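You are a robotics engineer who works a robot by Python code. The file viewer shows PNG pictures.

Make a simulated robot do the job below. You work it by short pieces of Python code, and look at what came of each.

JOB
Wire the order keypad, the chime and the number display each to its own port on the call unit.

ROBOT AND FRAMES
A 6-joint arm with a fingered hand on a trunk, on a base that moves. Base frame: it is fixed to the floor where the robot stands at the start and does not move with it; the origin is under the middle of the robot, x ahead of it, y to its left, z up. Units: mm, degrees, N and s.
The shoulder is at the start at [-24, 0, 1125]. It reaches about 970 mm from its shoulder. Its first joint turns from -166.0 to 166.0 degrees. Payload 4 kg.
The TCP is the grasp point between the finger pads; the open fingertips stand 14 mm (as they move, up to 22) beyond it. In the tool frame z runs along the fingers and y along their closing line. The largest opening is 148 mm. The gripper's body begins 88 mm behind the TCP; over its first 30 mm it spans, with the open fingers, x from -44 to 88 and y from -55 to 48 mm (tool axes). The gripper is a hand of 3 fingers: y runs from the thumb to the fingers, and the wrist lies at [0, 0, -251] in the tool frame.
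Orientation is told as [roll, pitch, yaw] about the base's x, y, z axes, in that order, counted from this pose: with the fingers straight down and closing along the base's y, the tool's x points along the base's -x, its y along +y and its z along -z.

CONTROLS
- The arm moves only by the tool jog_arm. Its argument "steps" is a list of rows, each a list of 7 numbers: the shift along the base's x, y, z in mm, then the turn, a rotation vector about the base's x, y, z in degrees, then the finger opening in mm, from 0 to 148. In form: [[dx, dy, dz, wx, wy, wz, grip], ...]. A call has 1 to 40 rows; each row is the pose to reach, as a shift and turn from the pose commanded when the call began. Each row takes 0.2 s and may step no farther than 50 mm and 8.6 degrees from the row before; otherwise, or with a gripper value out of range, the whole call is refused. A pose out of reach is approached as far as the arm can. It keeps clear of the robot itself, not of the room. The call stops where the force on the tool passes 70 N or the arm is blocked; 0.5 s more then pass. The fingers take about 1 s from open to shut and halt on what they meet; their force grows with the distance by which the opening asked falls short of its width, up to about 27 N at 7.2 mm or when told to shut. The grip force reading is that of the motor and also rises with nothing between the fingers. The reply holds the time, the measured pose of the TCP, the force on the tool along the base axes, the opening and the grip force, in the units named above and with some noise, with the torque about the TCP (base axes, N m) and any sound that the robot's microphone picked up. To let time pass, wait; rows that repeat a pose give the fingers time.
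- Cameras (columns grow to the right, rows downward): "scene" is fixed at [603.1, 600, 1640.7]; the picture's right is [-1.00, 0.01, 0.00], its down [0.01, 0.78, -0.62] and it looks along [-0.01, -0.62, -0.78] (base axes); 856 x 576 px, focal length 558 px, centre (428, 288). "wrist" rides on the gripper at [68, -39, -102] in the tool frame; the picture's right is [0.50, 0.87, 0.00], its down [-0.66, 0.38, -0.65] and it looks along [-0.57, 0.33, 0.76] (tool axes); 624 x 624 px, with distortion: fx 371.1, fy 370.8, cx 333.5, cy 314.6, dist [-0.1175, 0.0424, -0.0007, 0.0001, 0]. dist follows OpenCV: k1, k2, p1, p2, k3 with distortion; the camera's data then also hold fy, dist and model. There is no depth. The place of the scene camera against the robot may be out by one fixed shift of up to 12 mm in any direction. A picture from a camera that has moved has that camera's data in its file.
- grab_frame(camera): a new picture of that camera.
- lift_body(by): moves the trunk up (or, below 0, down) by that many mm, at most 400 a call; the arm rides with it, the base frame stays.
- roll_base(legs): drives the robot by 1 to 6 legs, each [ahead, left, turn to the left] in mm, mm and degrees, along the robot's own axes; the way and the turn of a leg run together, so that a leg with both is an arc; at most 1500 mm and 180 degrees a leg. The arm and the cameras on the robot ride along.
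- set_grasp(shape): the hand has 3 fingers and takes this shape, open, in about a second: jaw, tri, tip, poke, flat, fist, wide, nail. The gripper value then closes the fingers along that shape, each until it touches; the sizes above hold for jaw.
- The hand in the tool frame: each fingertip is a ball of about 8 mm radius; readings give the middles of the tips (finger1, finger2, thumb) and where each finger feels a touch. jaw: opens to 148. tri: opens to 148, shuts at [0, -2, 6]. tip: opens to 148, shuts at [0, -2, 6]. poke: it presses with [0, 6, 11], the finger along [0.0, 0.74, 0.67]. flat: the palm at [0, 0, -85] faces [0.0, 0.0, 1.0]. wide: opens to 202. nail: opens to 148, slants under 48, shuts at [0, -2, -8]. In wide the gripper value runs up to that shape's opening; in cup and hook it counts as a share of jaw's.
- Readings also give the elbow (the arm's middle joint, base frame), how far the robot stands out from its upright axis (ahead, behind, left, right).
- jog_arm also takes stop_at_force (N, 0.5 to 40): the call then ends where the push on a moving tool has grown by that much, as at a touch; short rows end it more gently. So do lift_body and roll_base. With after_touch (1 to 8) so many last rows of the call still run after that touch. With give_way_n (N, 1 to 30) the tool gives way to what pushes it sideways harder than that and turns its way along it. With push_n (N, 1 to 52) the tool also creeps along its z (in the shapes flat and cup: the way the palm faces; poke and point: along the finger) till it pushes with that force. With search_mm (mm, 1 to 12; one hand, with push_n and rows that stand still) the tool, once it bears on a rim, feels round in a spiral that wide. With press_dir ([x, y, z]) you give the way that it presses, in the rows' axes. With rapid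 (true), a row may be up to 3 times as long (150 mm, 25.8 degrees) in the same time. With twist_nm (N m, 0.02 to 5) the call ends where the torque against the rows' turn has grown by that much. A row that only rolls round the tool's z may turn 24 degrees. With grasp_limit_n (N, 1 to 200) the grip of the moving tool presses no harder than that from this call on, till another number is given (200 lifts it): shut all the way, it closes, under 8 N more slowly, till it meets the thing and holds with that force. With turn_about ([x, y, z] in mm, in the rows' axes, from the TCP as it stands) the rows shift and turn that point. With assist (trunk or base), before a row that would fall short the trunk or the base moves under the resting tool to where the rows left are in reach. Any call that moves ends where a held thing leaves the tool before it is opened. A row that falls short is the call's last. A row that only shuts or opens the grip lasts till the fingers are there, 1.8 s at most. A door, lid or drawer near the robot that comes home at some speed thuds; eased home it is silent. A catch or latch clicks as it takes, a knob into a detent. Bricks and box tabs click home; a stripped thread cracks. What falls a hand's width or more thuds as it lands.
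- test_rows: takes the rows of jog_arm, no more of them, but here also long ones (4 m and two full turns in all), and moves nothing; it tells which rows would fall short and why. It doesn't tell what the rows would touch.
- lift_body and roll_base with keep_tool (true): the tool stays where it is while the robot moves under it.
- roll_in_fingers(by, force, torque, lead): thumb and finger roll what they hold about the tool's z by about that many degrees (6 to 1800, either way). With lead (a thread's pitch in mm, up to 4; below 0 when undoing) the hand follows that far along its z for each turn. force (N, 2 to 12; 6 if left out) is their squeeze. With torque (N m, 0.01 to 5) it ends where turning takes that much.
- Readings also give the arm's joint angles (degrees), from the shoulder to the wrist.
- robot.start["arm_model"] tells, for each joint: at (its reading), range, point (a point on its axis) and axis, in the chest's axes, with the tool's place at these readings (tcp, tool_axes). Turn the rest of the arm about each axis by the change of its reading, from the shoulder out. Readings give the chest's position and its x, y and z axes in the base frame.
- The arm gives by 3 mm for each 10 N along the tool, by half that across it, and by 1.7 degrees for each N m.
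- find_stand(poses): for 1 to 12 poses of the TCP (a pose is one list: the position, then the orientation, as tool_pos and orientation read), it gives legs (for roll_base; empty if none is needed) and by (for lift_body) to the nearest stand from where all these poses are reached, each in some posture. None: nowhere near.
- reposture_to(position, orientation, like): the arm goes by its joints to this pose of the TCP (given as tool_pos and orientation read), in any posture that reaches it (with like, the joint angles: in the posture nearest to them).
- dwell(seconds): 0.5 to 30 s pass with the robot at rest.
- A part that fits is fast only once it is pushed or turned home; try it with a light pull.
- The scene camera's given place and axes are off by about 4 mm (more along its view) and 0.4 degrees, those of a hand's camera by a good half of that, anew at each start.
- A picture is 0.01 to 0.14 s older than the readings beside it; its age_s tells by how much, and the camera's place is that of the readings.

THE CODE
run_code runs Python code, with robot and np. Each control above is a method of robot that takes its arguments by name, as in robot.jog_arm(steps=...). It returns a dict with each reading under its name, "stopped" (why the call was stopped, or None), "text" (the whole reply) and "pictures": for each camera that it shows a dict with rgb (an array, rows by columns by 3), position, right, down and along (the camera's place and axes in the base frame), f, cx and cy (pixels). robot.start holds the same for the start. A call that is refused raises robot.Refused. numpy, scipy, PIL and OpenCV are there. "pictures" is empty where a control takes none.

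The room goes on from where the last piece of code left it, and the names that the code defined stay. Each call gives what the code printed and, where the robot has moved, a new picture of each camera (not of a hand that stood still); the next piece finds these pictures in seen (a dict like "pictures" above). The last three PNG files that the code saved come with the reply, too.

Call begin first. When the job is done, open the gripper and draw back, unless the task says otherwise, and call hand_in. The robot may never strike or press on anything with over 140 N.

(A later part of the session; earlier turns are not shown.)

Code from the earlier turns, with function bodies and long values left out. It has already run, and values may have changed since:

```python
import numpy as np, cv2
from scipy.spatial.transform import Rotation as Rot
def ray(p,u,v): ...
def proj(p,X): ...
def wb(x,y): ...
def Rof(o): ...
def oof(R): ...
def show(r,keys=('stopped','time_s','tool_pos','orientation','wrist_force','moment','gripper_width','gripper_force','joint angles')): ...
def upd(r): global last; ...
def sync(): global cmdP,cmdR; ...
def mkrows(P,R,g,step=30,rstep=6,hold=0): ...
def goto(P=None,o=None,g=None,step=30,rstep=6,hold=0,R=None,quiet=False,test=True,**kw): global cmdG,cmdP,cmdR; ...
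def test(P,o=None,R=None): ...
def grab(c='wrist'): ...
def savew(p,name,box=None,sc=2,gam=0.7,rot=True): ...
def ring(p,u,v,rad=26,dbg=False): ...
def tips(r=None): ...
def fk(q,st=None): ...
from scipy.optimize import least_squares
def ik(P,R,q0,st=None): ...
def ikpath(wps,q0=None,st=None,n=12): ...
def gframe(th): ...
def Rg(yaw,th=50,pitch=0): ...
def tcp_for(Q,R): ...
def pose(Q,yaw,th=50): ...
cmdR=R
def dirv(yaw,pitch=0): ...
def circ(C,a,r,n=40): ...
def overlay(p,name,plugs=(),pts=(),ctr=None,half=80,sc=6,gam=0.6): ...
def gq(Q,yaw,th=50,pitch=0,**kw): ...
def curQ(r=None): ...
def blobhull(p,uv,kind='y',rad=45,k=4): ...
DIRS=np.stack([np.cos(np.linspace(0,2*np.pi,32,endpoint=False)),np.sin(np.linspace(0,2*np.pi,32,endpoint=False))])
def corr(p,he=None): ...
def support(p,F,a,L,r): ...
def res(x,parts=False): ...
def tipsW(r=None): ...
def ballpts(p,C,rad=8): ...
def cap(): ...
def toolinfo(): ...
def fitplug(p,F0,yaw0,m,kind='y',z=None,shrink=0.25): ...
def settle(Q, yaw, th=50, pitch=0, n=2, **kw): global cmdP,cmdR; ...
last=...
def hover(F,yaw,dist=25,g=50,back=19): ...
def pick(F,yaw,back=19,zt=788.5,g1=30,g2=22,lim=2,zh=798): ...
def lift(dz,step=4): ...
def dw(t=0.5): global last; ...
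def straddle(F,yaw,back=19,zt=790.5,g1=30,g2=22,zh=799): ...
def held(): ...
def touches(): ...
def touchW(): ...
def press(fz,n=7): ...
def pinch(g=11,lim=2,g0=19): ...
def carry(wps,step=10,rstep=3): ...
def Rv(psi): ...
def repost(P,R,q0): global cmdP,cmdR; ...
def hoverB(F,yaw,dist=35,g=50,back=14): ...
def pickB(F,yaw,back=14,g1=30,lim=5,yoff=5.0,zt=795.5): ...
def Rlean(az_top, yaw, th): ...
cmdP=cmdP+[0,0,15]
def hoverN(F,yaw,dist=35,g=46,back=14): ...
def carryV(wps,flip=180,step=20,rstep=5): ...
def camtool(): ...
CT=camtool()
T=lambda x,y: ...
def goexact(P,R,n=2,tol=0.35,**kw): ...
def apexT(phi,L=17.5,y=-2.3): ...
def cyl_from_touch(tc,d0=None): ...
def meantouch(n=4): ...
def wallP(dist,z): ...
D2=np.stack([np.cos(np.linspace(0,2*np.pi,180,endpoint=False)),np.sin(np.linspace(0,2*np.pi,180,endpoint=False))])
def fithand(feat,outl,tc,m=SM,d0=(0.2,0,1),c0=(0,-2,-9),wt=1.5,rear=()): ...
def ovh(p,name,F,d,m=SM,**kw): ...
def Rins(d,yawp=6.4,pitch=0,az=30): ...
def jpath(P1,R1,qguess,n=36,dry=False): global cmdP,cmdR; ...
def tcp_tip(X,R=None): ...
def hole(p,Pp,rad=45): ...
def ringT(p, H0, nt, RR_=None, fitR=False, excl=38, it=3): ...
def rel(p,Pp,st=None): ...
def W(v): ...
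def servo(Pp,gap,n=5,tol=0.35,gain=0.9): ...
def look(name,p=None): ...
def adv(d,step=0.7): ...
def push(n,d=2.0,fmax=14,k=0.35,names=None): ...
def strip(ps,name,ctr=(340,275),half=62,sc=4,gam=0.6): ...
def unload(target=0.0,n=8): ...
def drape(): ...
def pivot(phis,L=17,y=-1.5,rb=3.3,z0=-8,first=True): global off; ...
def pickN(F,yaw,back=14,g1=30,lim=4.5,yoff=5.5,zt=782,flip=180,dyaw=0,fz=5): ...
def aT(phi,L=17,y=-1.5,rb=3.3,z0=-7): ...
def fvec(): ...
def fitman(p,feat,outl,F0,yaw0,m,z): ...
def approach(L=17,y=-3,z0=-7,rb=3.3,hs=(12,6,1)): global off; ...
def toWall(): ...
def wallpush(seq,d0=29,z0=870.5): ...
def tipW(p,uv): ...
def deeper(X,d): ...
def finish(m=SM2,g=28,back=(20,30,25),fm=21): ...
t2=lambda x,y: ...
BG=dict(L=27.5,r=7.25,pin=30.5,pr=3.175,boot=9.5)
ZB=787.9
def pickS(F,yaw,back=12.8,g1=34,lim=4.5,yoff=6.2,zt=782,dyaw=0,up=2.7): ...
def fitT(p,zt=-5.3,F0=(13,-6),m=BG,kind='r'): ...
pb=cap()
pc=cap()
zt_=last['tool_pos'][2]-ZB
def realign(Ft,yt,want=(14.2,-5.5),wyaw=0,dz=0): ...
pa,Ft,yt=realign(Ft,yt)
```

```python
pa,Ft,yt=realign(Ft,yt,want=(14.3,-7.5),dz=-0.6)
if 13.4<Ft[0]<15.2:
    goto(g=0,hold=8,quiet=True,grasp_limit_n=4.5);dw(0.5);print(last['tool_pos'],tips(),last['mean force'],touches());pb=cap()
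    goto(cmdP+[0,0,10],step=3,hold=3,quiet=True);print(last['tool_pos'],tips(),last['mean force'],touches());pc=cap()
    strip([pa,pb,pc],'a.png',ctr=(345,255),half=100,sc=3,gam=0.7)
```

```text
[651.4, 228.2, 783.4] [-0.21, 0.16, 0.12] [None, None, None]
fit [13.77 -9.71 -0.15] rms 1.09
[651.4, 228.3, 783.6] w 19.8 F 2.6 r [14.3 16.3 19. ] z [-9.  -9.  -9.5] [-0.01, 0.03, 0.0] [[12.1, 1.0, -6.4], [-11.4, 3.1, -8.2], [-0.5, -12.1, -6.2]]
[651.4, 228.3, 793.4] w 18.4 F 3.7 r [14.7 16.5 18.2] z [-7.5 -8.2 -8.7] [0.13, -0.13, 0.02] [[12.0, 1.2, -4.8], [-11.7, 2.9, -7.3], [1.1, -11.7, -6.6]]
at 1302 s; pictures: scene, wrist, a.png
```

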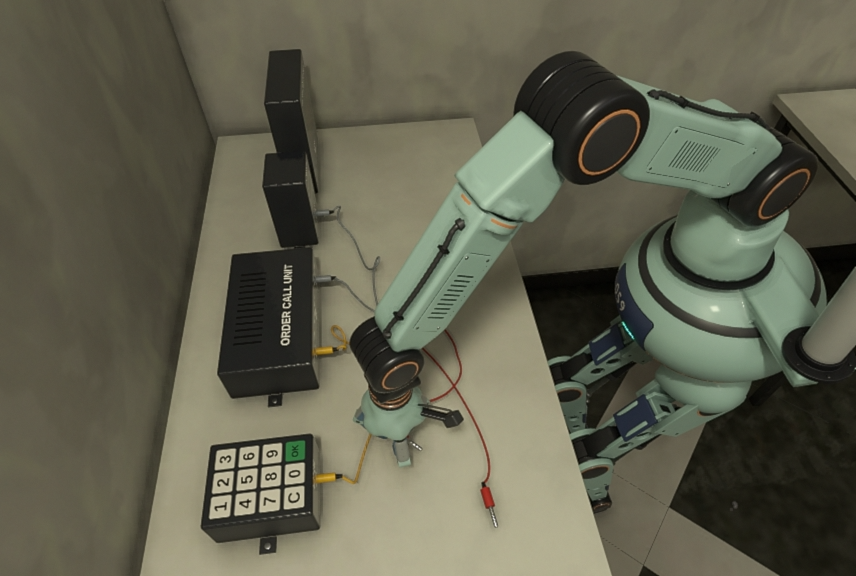

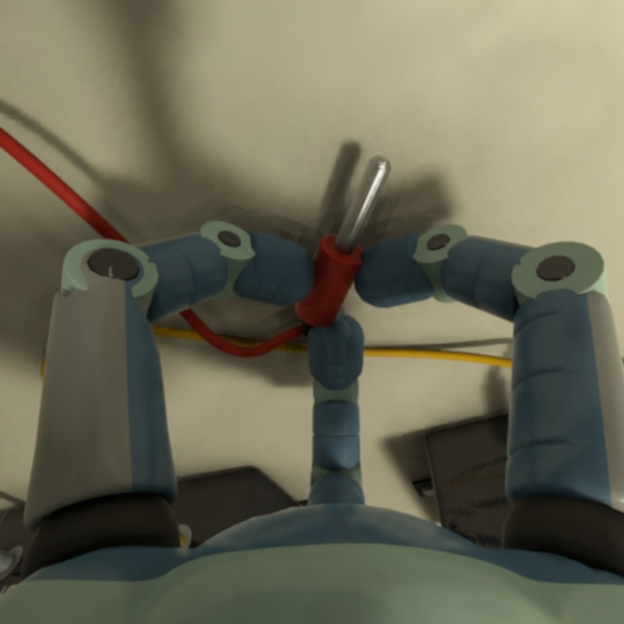

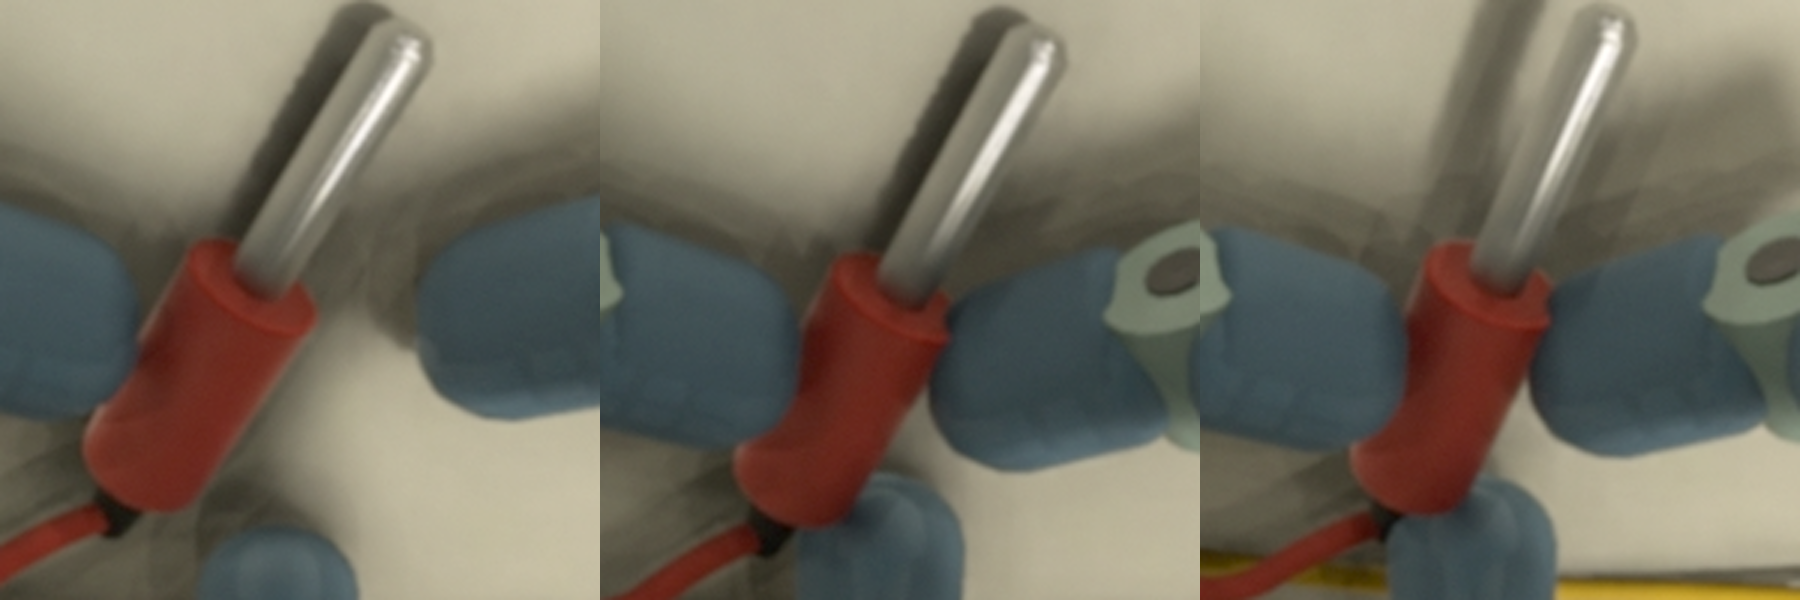

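```python
goto(cmdP+[0,0,15],step=4,hold=3,quiet=True);print(last['tool_pos'],tips(),last['mean force'],touches())
tc=meantouch();print(tc,tips());p=cap()
pt=dict(CT);pt['rgb']=p['rgb']
Tf=overlay(pt,'a.png',ctr=(345,250),half=110,sc=4,gam=0.7)
def fitfree(p,F0,d0,tc,m=BG,kind='r',tipuv=None,wt=1.0,skip=()):
    pt=dict(CT);pt['rgb']=p['rgb']
    sv=(blobhull(pt,proj(pt,F0-d0*m['L']/2),kind,rad=70)@DIRS).max(0)
    def un(x): return x[:3],x[3:]/np.linalg.norm(x[3:])
    def f(x):
        F,d=un(x);o=[0.4*(support(pt,F,d,m['L']-0.5,m['r']-0.25)-sv),[np.linalg.norm(x[3:])-1]]
        if tipuv is not None:o.append(proj(pt,F+d*27.4)-np.array(tipuv))
        if tc is not None:o.append(wt*np.array([np.linalg.norm(np.cross(t-F,d))-m['r'] for t in tc if t is not None]))
        return np.concatenate(o)
    o=least_squares(f,np.r_[F0,d0],loss='soft_l1');F,d=un(o.x)
    print('F',F,'d',d.round(3),'tilt %.1f az %.0f'%(np.degrees(np.arccos(d[2])),np.degrees(np.arctan2(d[1],d[0]))),'rms',np.sqrt((o.fun**2).mean()).round(2))
    if tc is not None:print('stations',[None if t is None else round(float((F-t)@d),1) for t in tc])
    return F,d
Fh,dh=fitfree(p,np.array([14,-6,-4.]),np.array([1.,0,0]),tc)
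ovh(p,'b.png',Fh,dh,BG,ctr=(345,250),half=110,sc=4,gam=0.7)
```

```text
[653.4, 228.9, 807.3] w 18.1 F 2.8 r [14.6 16.5 18.2] z [-9.3 -8.2 -8.7] [-0.14, -0.04, -0.14] [[10.5, 0.3, -5.2], [-11.0, 3.0, -6.6], [0.7, -12.3, -6.6]]
[[ 11.18   1.1   -5.2 ]
 [-10.95   2.93  -6.97]
 [  0.95 -12.2   -6.6 ]] w 18.1 F 3.3 r [14.6 16.5 18.2] z [-9.3 -8.2 -8.7]
F [16.8  -7.33 -6.03] d [ 0.98 -0.17 -0.05] tilt 92.8 az -10 rms 0.3
stations [7.0, 29.0, 14.8]
at 1305 s; pictures: scene, wrist, a.png, b.png
```

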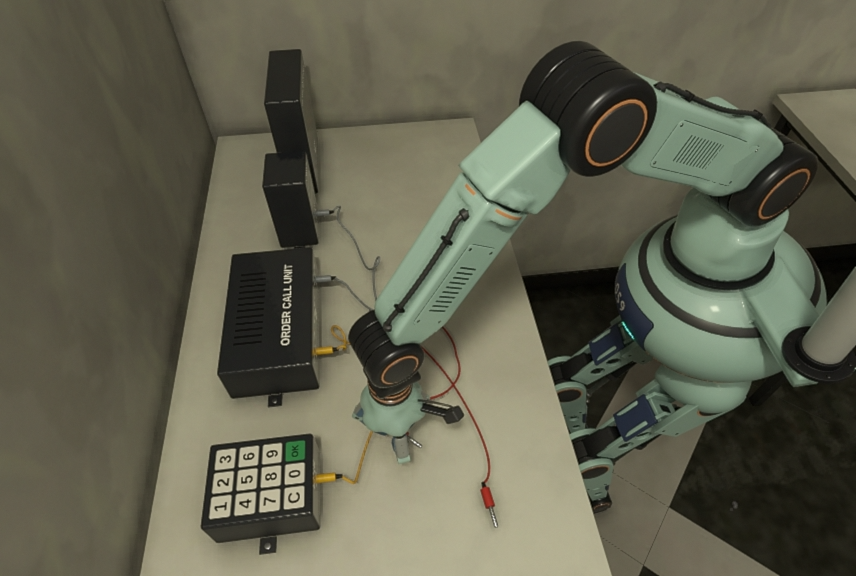

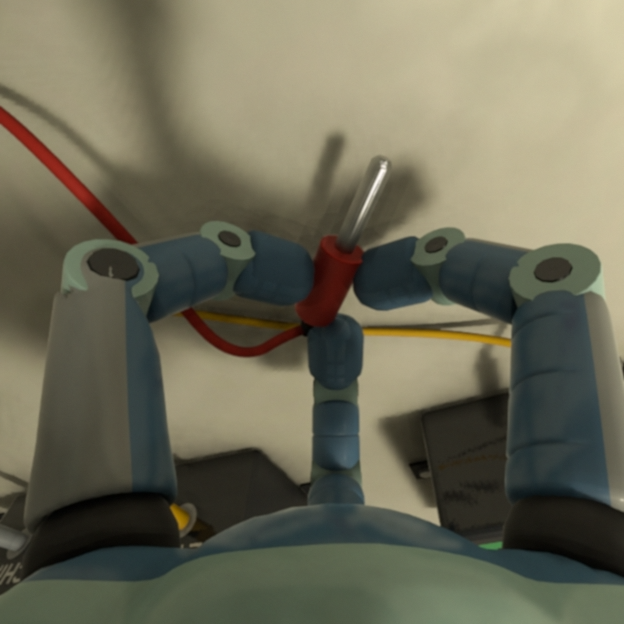

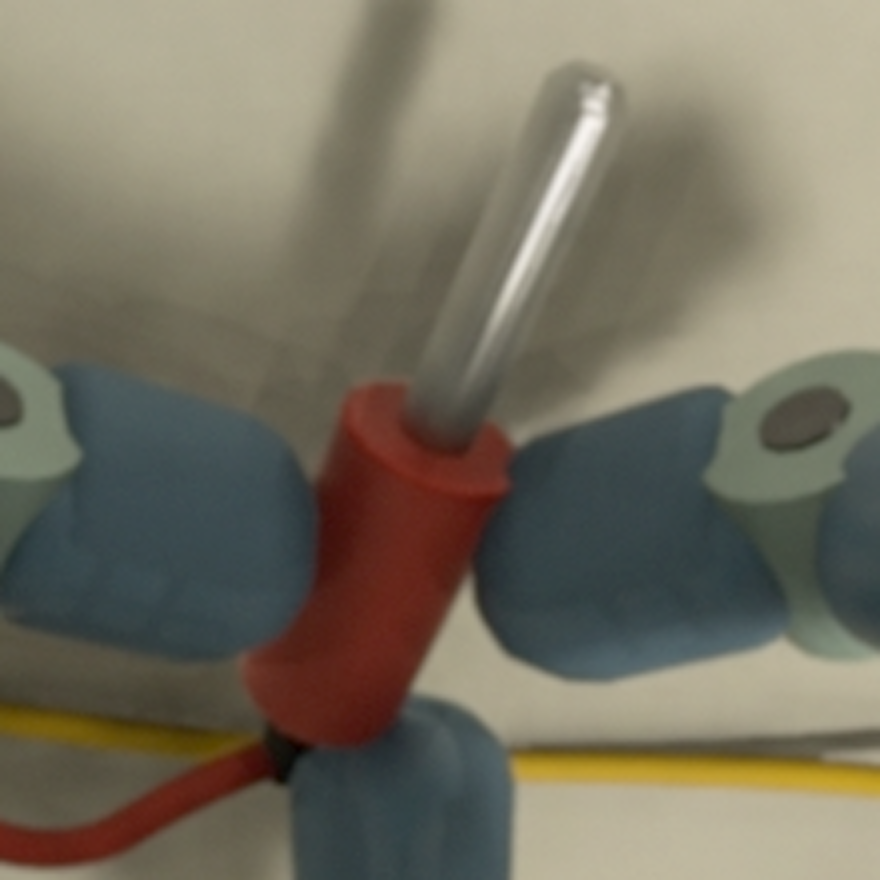

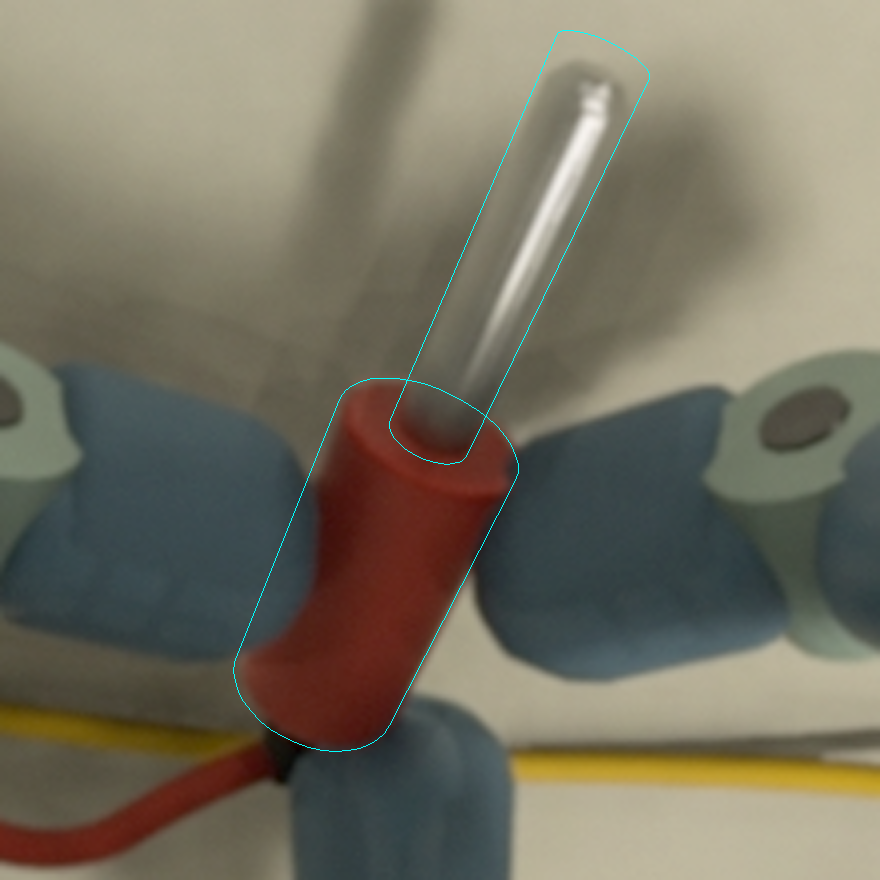

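```python
ok=carryV([((660,190,835),145),((660,60,870),160),((690,30,882),171.4),((715,70,888),171.4)])
print(touches());p=cap();strip([p],'a.png',ctr=(345,255),half=100,sc=3,gam=0.7)
```

```text
[661.8, 191.6, 835.1] w 18.1 F 2.9 r [14.6 16.5 18.2] z [-9.3 -8.2 -8.7] [-15.8, 43.0, 0.0, 91.9, -3.8, 38.0, -30.2] None [0.6, -1.0, -0.3]
[660.6, 60.2, 869.5] w 17.2 F 3.1 r [14.5 15.6 18.2] z [-9.4 -9.5 -8.7] [-2.3, 35.2, 0.0, 100.5, -1.1, 36.9, -60.7] None [-0.3, 0.1, 0.0]
[690.2, 30.0, 881.4] w 17.2 F 3.3 r [14.5 15.6 18.2] z [-9.4 -9.5 -8.7] [1.6, 36.7, 0.0, 94.5, 0.4, 41.4, -76.9] None [0.1, 0.5, -0.3]
[714.1, 71.1, 887.4] w 17.2 F 3.1 r [14.5 15.3 18.2] z [-9.4 -9.3 -8.7] [-2.3, 39.6, 0.0, 87.2, -0.5, 45.9, -72.8] None [-0.5, 0.1, -0.7]
[[9.4, 0.9, -3.2], [-9.7, 2.4, -6.9], [2.6, -11.9, -6.4]]
at 1310 s; pictures: scene, wrist, a.png
```

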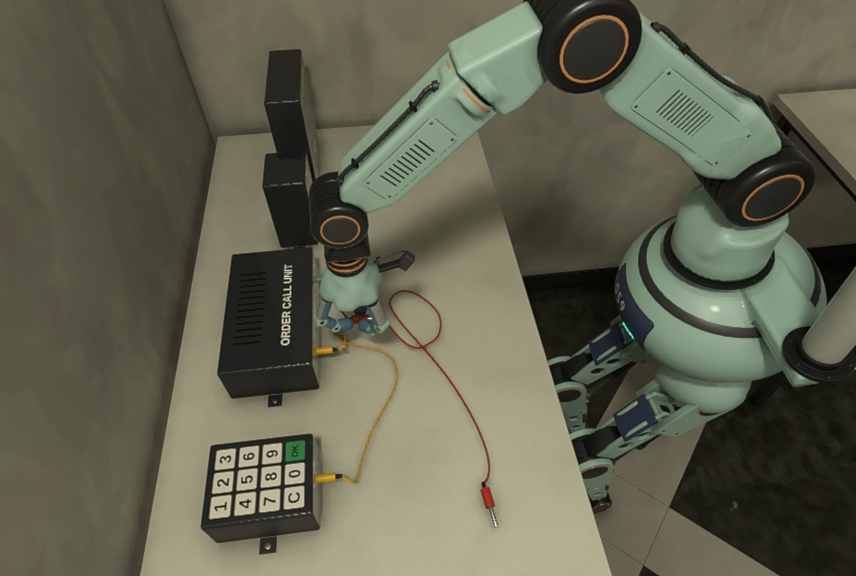

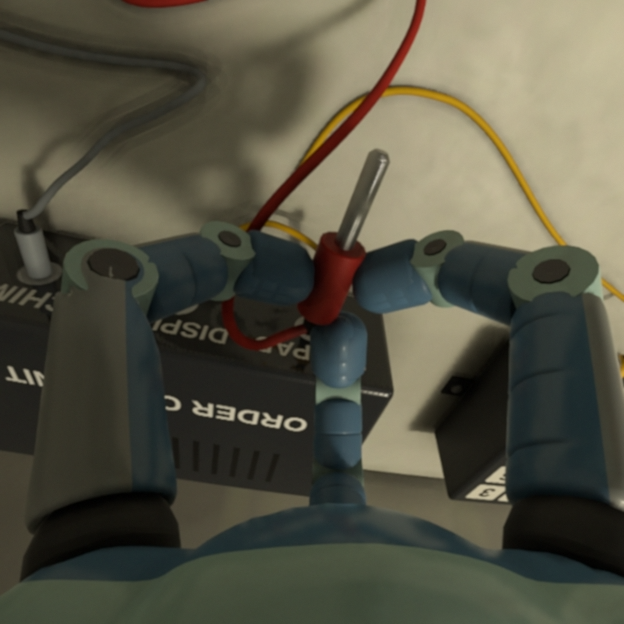

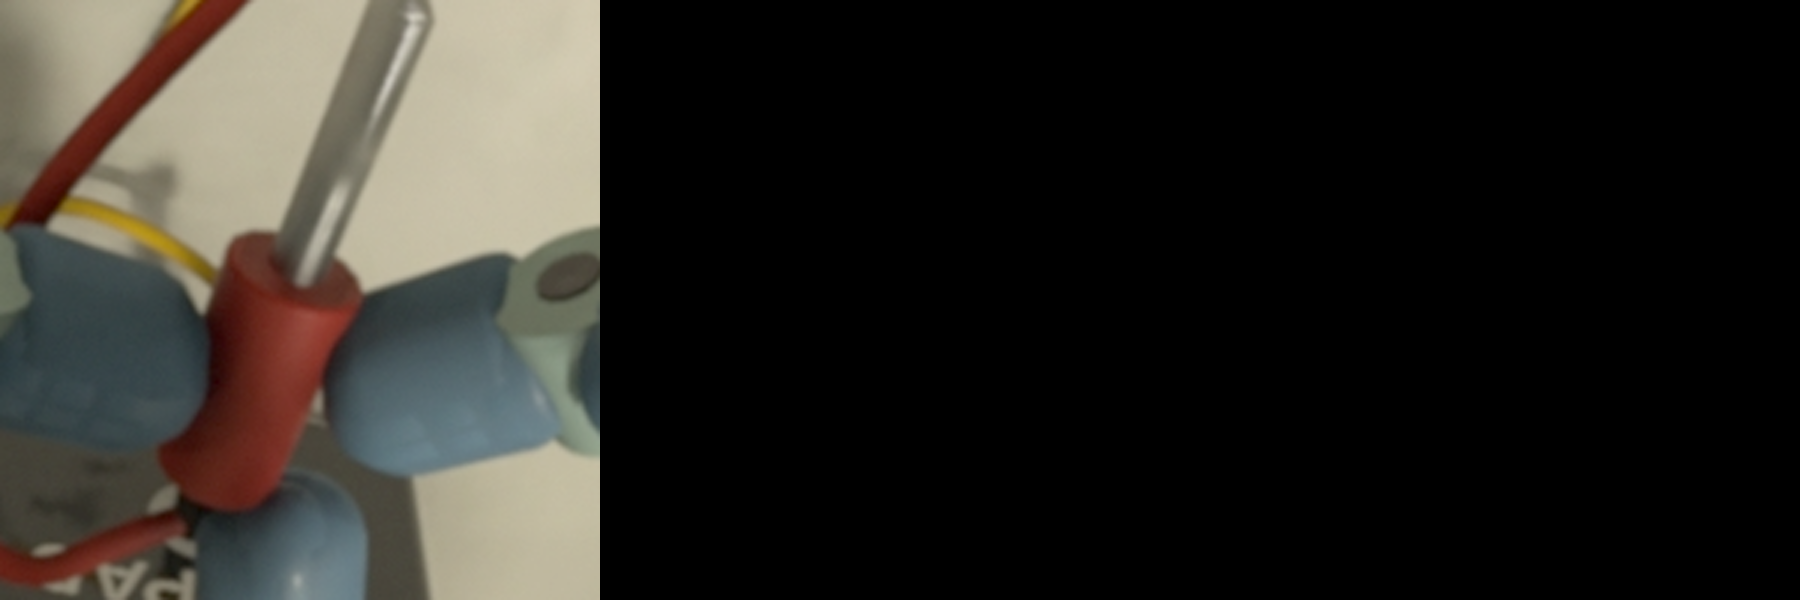

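```python
ok=carryV([((735,175,890),171.4),((758,158,890),171.4)])
tc=meantouch();print(tc,tips());p=cap()
Fh,dh=fitfree(p,Fh,dh,tc)
ovh(p,'b.png',Fh,dh,BG,ctr=(345,250),half=110,sc=4,gam=0.7,pts=[Fh-dh*27.5,Fh-dh*37])
print(Fh-dh*27.5,Fh-dh*37,last['fingertips'])
```

```text
[734.8, 176.5, 887.9] w 17.2 F 2.9 r [14.5 15.3 18.2] z [-9.4 -9.3 -8.7] [-11.9, 45.6, 0.0, 74.7, -2.0, 52.5, -62.4] None [0.7, 0.3, 0.2]
[756.8, 158.5, 887.8] w 17.2 F 3.6 r [14.5 15.3 18.2] z [-9.4 -9.3 -8.7] [-9.7, 48.0, 0.0, 69.6, -1.5, 55.2, -65.0] None [-0.2, 0.0, -0.6]
[[  9.25   1.05  -3.25]
 [ -9.92   3.12  -7.2 ]
 [  1.9  -12.3   -5.9 ]] w 17.2 F 3.1 r [14.5 15.3 18.2] z [-9.4 -9.3 -8.7]
F [18.19 -7.88 -7.08] d [ 0.97 -0.22 -0.08] tilt 94.7 az -13 rms 0.44
stations [10.9, 29.7, 15.0]
[-8.57 -1.94 -4.83] [-17.81   0.11  -4.06] [[12.1, 7.9, -9.4], [-12.7, 8.5, -9.3], [-0.4, -18.2, -8.7]]
at 1315 s; pictures: scene, wrist, b.png
```

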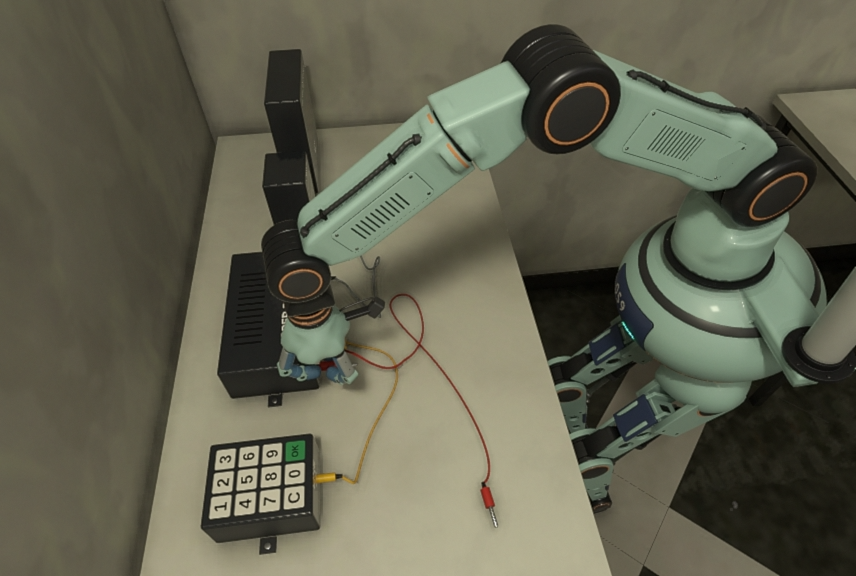

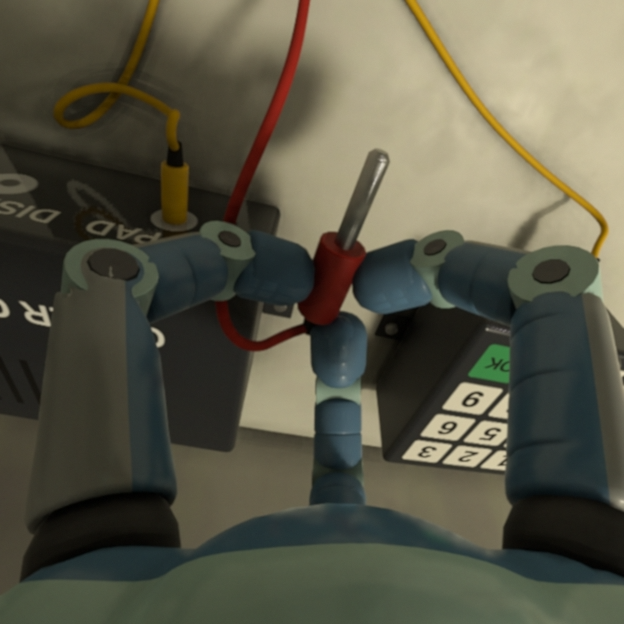

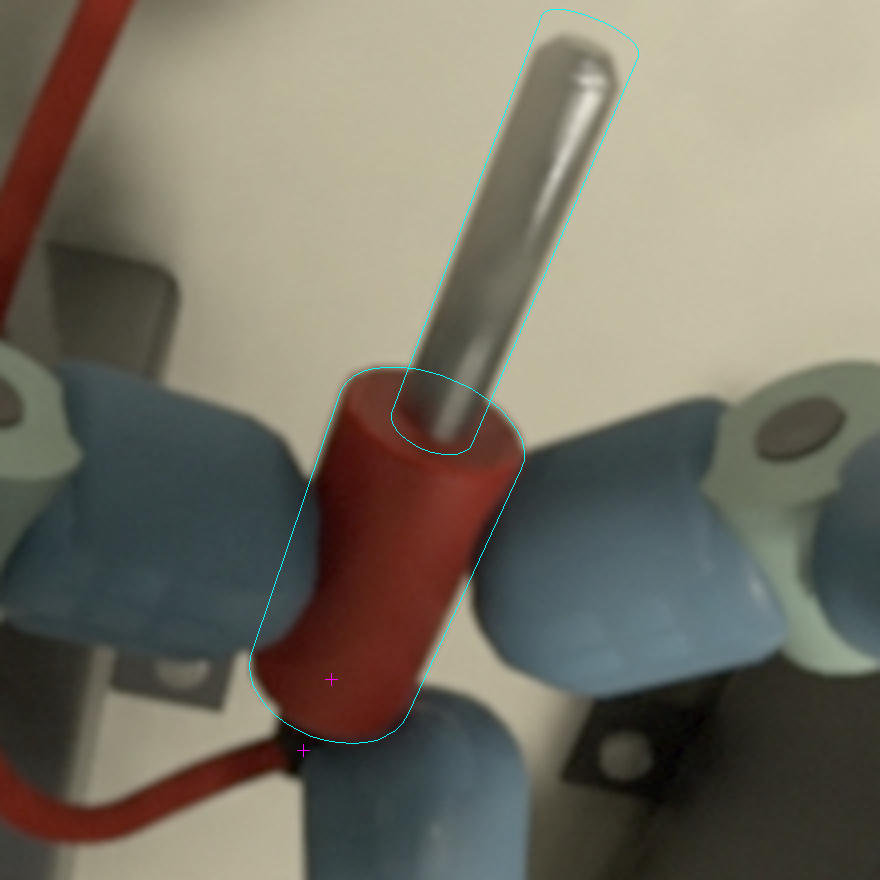

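```python
pt=dict(CT);pt['rgb']=p['rgb']
Tf=overlay(pt,'a.png',ctr=(350,240),half=100,sc=5,gam=0.8)
for a in [(435,245),(550,270),(390,277)]:
    o,v=ray(CT,*a);n=np.array([0.5,-0.866,0]);s=(9-o@n)/(v@n);X=o+s*v;print(a,X,'r',X@[0.866,0.5,0])
```

```text
(435, 245) [ 35.66  10.2  -16.46] r 35.98207702194388
(550, 270) [ 52.3  19.8 -42.2] r 55.192407936701684
(390, 277) [ 23.68   3.28 -21.57] r 22.148772072822787
at 1315 s; pictures: a.png
```

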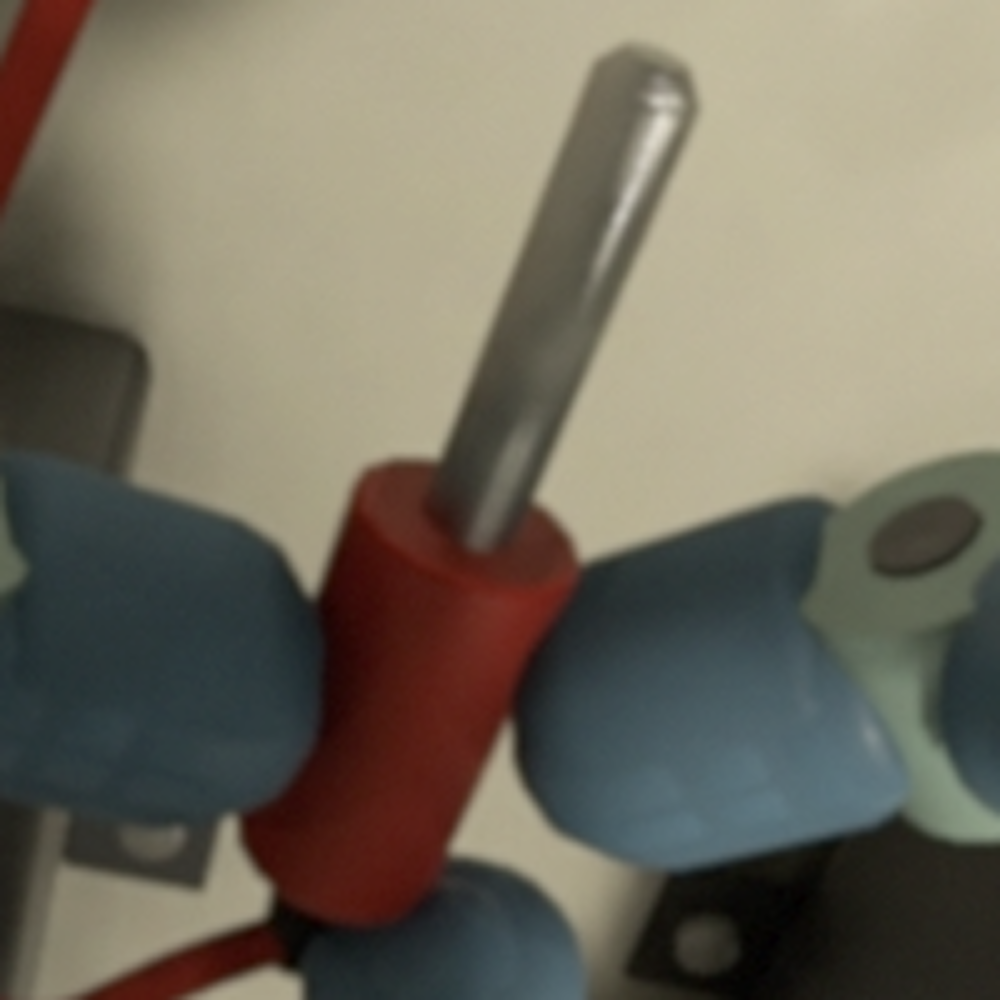

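```python
def fit2(feat,outl,pout,tc,F0,d0,m=BG,wt=1.0):
    outl=np.array(outl,float);pout=np.array(pout,float)
    def un(x): return x[:3],x[3:]/np.linalg.norm(x[3:])
    def f(x):
        F,d=un(x);o=[[5*(np.linalg.norm(x[3:])-1)]]+[(proj(CT,F-s*d)-np.array(uv))*w for s,uv,w in feat]
        if len(outl):
            sp=(proj(CT,np.vstack([circ(F,d,m['r'],60),circ(F-d*m['L'],d,m['r'],60)]))@D2).max(0);o.append((outl@D2-sp).max(1))
        if len(pout):
            sp=(proj(CT,np.vstack([circ(F,d,m['pr'],60),circ(F+d*m['pin'],d,m['pr'],60)]))@D2).max(0);o.append(1.5*(pout@D2-sp).max(1))
        if tc is not None:o.append(wt*np.array([np.linalg.norm(np.cross(t-F,d))-m['r'] for t in tc if t is not None]))
        return np.concatenate(o)
    o=least_squares(f,np.r_[F0,d0]);F,d=un(o.x)
    print('F',F,'tip',F+d*m['pin'],'d',d.round(3),'tilt %.1f az %.0f'%(np.degrees(np.arccos(d[2])),np.degrees(np.arctan2(d[1],d[0]))),'res',o.fun[1:].round(1))
    if tc is not None:print('stations',[None if t is None else round(float((F-t)@d),1) for t in tc])
    return F,d
Fh,dh=fit2([(-27.4,Tf(642,98),1),(0,Tf(480,520),0.5)],[Tf(*u) for u in [(355,490),(385,462),(578,570),(555,515),(243,830),(290,905),(360,927),(435,885),(490,750),(322,590)]],[Tf(*u) for u in [(583,90),(690,130),(520,258),(620,290),(455,430),(558,440)]],tc,Fh,dh)
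ovh(p,'b.png',Fh,dh,BG,ctr=(345,250),half=110,sc=4,gam=0.7,pts=[Fh-dh*27.5,Fh-dh*37])
print(Fh-dh*27.5,Fh-dh*37)
```

```text
F [15.69 -5.81  0.21] tip [ 45.55 -11.19   3.37] d [ 0.98 -0.18  0.1 ] tilt 84.1 az -10 res [ 0.1 -0.6 -0.9 -0.1  0.7  0.3  0.6  1.  -1.3  0.5  0.4 -0.  -1.   0.1 -0.1 -0.1 -1.4 -1.6 -1.4 -0.9 -1.  -1.   2.8]
stations [7.9, 27.4, 13.0]
[-11.22  -0.95  -2.64] [-20.52   0.72  -3.63]
at 1315 s; pictures: b.png
```

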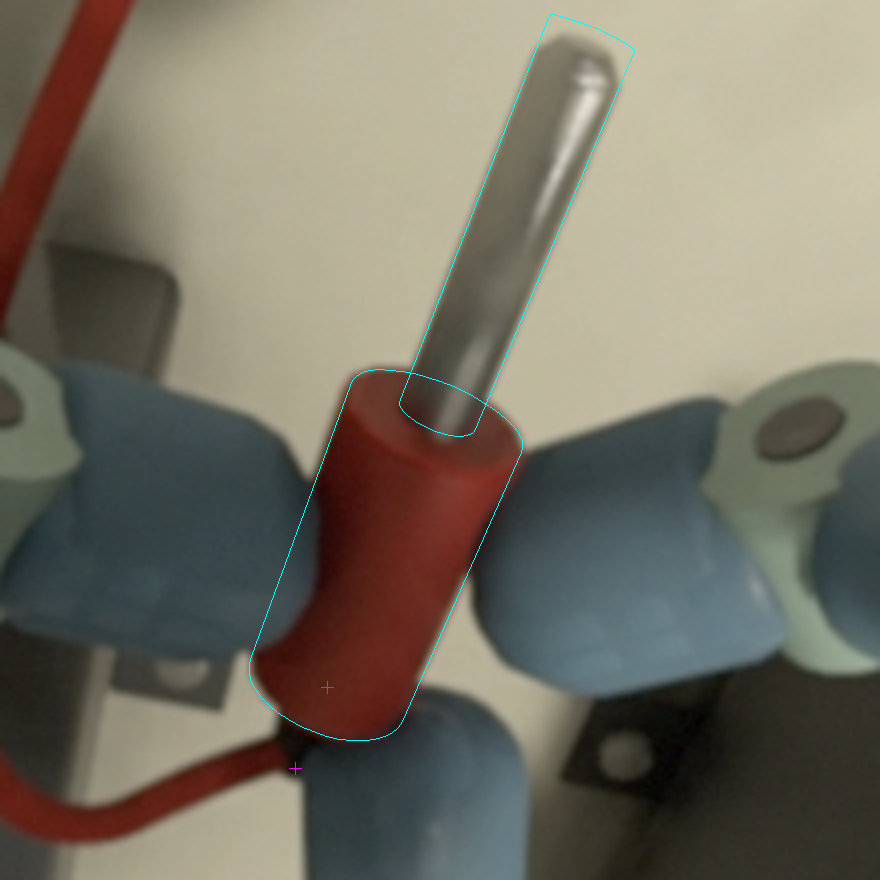

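```python
ps=approach(L=17.5,y=-1.0,z0=-4,rb=3.0,hs=(12,6,2))
strip(ps,'a.png',ctr=(335,280),half=100,sc=3,gam=0.6)
```

```text
12 [769.9, 139.0, 878.1] [-0.36, 0.27, -0.25] w 17.5 F 3.5 r [14.5 15.3 18.2] z [-9.4 -9.3 -8.7] [[9.4, 1.1, -2.5], [-9.4, 2.7, -7.3], [2.9, -11.9, -5.1]]
6 [772.4, 137.3, 870.6] [0.0, 0.16, 0.21] w 17.5 F 3.1 r [14.5 15.3 18.2] z [-9.4 -9.3 -8.7] [[9.4, 0.8, -3.1], [-9.0, 2.3, -7.0], [1.8, -11.7, -5.4]]
2 [768.8, 136.9, 866.3] [-0.25, -0.19, -0.22] w 17.5 F 3.0 r [14.5 15.3 18.2] z [-9.4 -9.3 -8.7] [[9.1, 1.5, -2.6], [-10.5, 3.6, -7.0], [1.9, -11.9, -6.4]]
off [ 0.08 -0.97  2.4 ]
at 1322 s; pictures: scene, wrist, a.png
```

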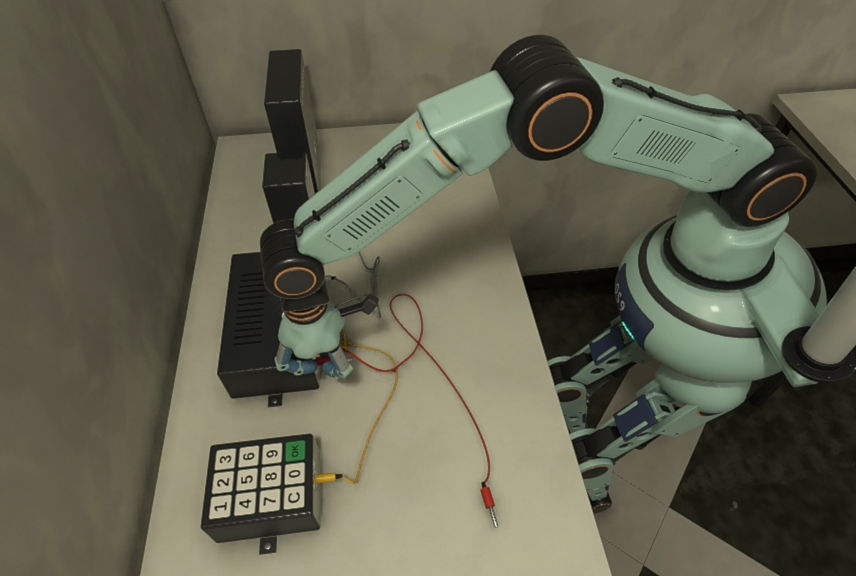

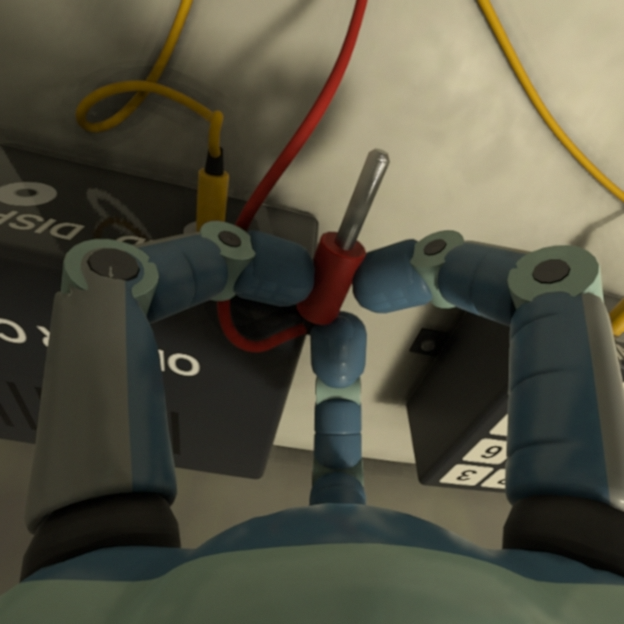

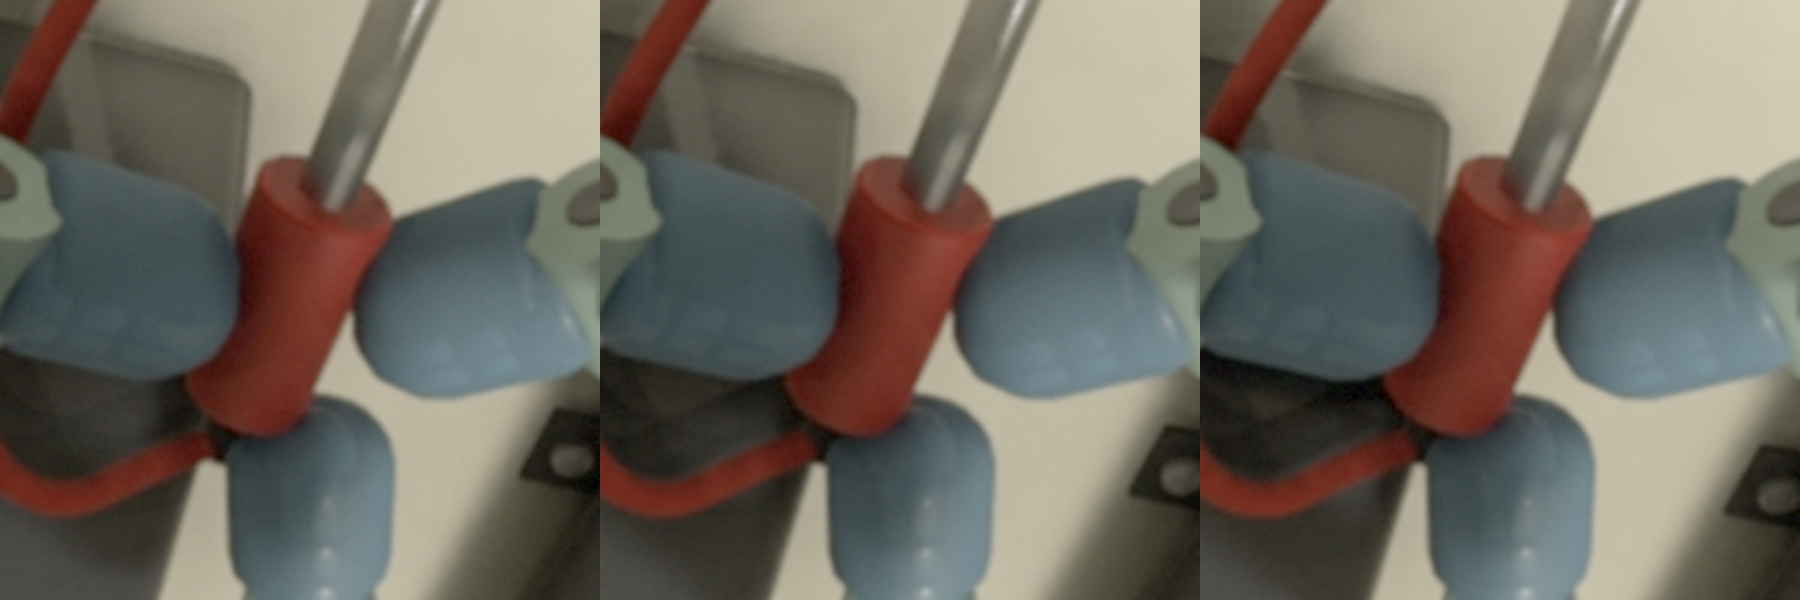

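```python
ps=pivot([0,6,12,18,24],L=17.5,y=-1.0,z0=-4,rb=3.0,first=False)
strip(ps,'a.png',ctr=(340,255),half=110,sc=2.7,gam=0.6)
```

```text
0 [768.7, 136.0, 866.8] [-0.12, -0.22, -0.28] w 17.5 F 3.3 r [14.5 15.3 18.2] z [-9.4 -9.3 -8.7] [[8.6, 1.4, -3.0], [-9.9, 3.5, -6.5], [1.7, -12.1, -5.1]] None
6 [769.4, 137.1, 865.1] [-0.19, -0.02, -0.07] w 17.5 F 2.7 r [14.5 15.3 18.2] z [-9.4 -9.3 -8.7] [[8.5, 0.4, -3.3], [-10.1, 2.5, -7.7], [1.7, -12.0, -6.2]] None
12 [768.4, 136.7, 864.1] [-0.44, 0.02, 0.65] w 17.6 F 3.1 r [13.7 15.3 18.2] z [-8.5 -9.3 -8.7] [[8.3, 0.9, -3.7], [-9.5, 3.1, -7.2], [2.0, -12.7, -5.8]] None
18 [770.2, 137.0, 861.3] [-0.17, 0.63, 0.78] w 17.6 F 3.4 r [13.7 15.  18.2] z [-8.5 -8.7 -8.7] [[8.8, 0.5, -2.6], [-10.1, 2.5, -7.4], [2.1, -12.6, -4.3]] None
24 [770.5, 137.2, 859.1] [-0.33, -0.23, 1.05] w 17.5 F 3.0 r [13.7 14.6 18.2] z [-8.5 -9.7 -8.7] [[9.4, 1.5, -1.6], [-10.4, 2.2, -7.5], [1.9, -12.2, -6.4]] None
at 1328 s; pictures: scene, wrist, a.png
```

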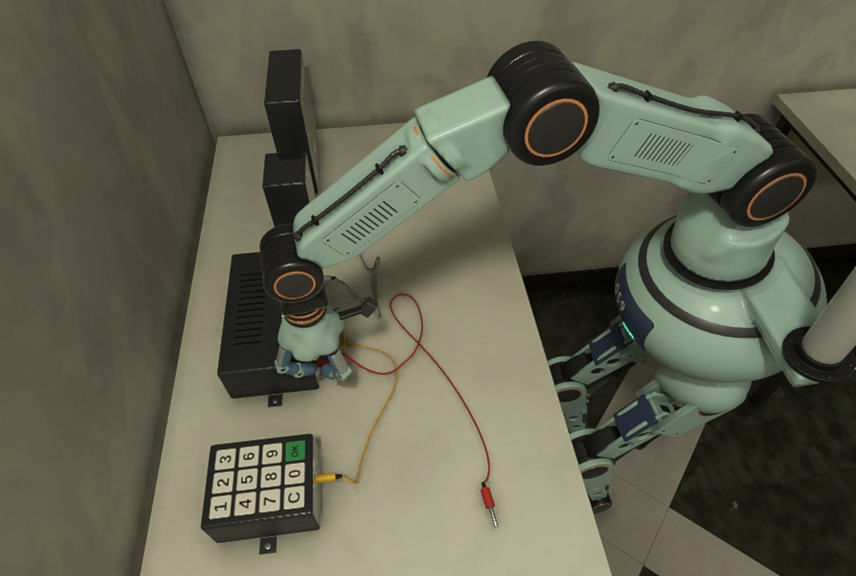

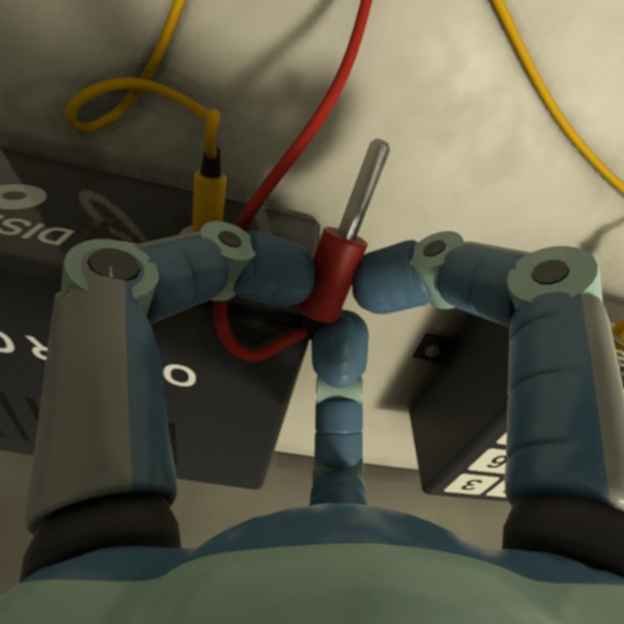

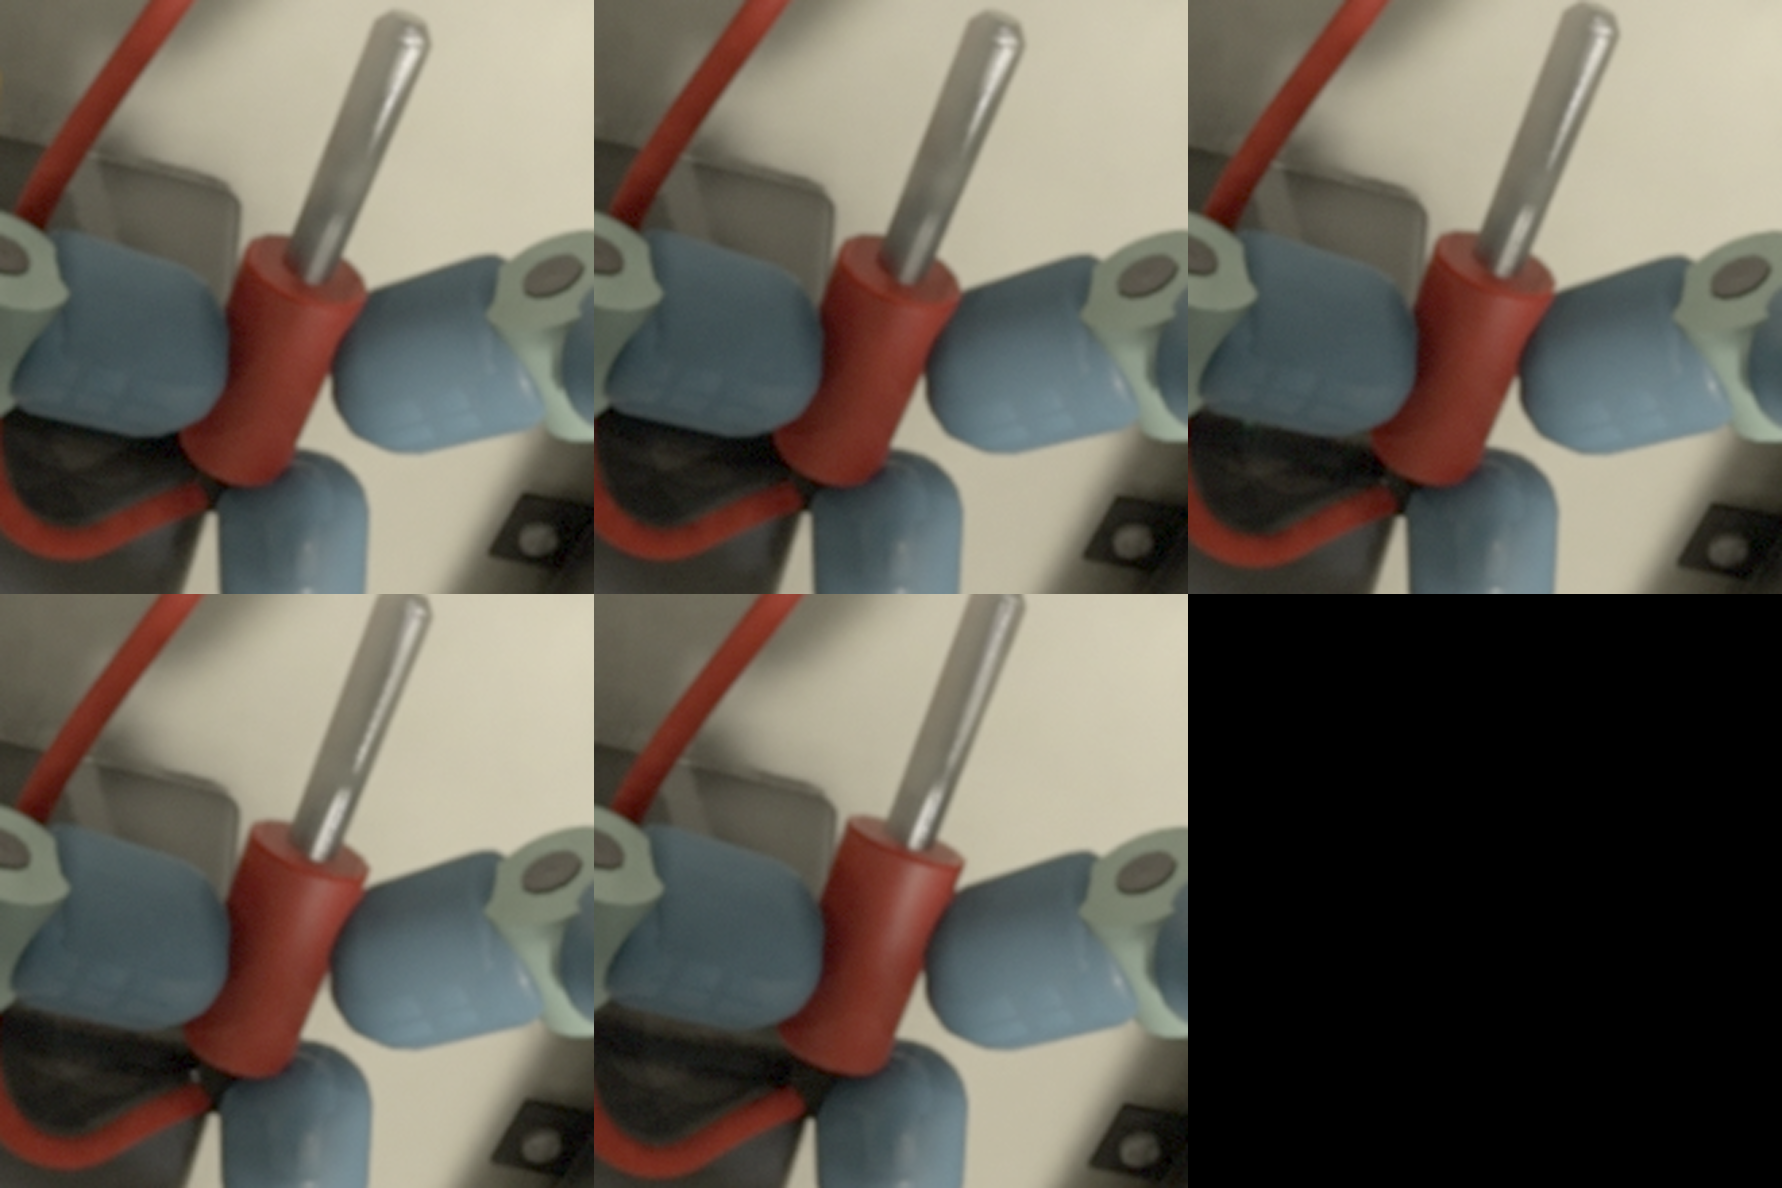

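```python
ps=pivot([30,36,42],L=17.5,y=-0.5,z0=-4,rb=3.0,first=False)
strip(ps,'a.png',ctr=(340,245),half=115,sc=2.6,gam=0.6)
```

```text
30 [770.6, 137.0, 857.9] [-0.31, 0.05, 0.71] w 16.3 F 3.0 r [13.7 14.6 18.4] z [-8.5 -9.7 -8.3] [[8.1, 2.2, -2.0], [-10.0, 2.3, -6.5], [1.8, -11.9, -5.4]] None
36 [771.4, 136.7, 856.4] [-1.27, 0.27, 0.85] w 15.6 F 3.4 r [13.7 13.7 18.4] z [ -8.5 -10.1  -8.3] [[8.0, 2.0, -1.0], [-8.7, 0.9, -6.6], [2.0, -11.6, -4.7]] None
42 [772.2, 135.0, 853.9] [-1.03, 0.42, 0.57] w 15.1 F 4.2 r [12.7 12.8 18.4] z [-8.9 -9.8 -8.3] [[7.4, 1.9, -1.5], [-8.1, 1.7, -6.9], [1.8, -12.2, -4.0]] None
at 1332 s; pictures: scene, wrist, a.png
```

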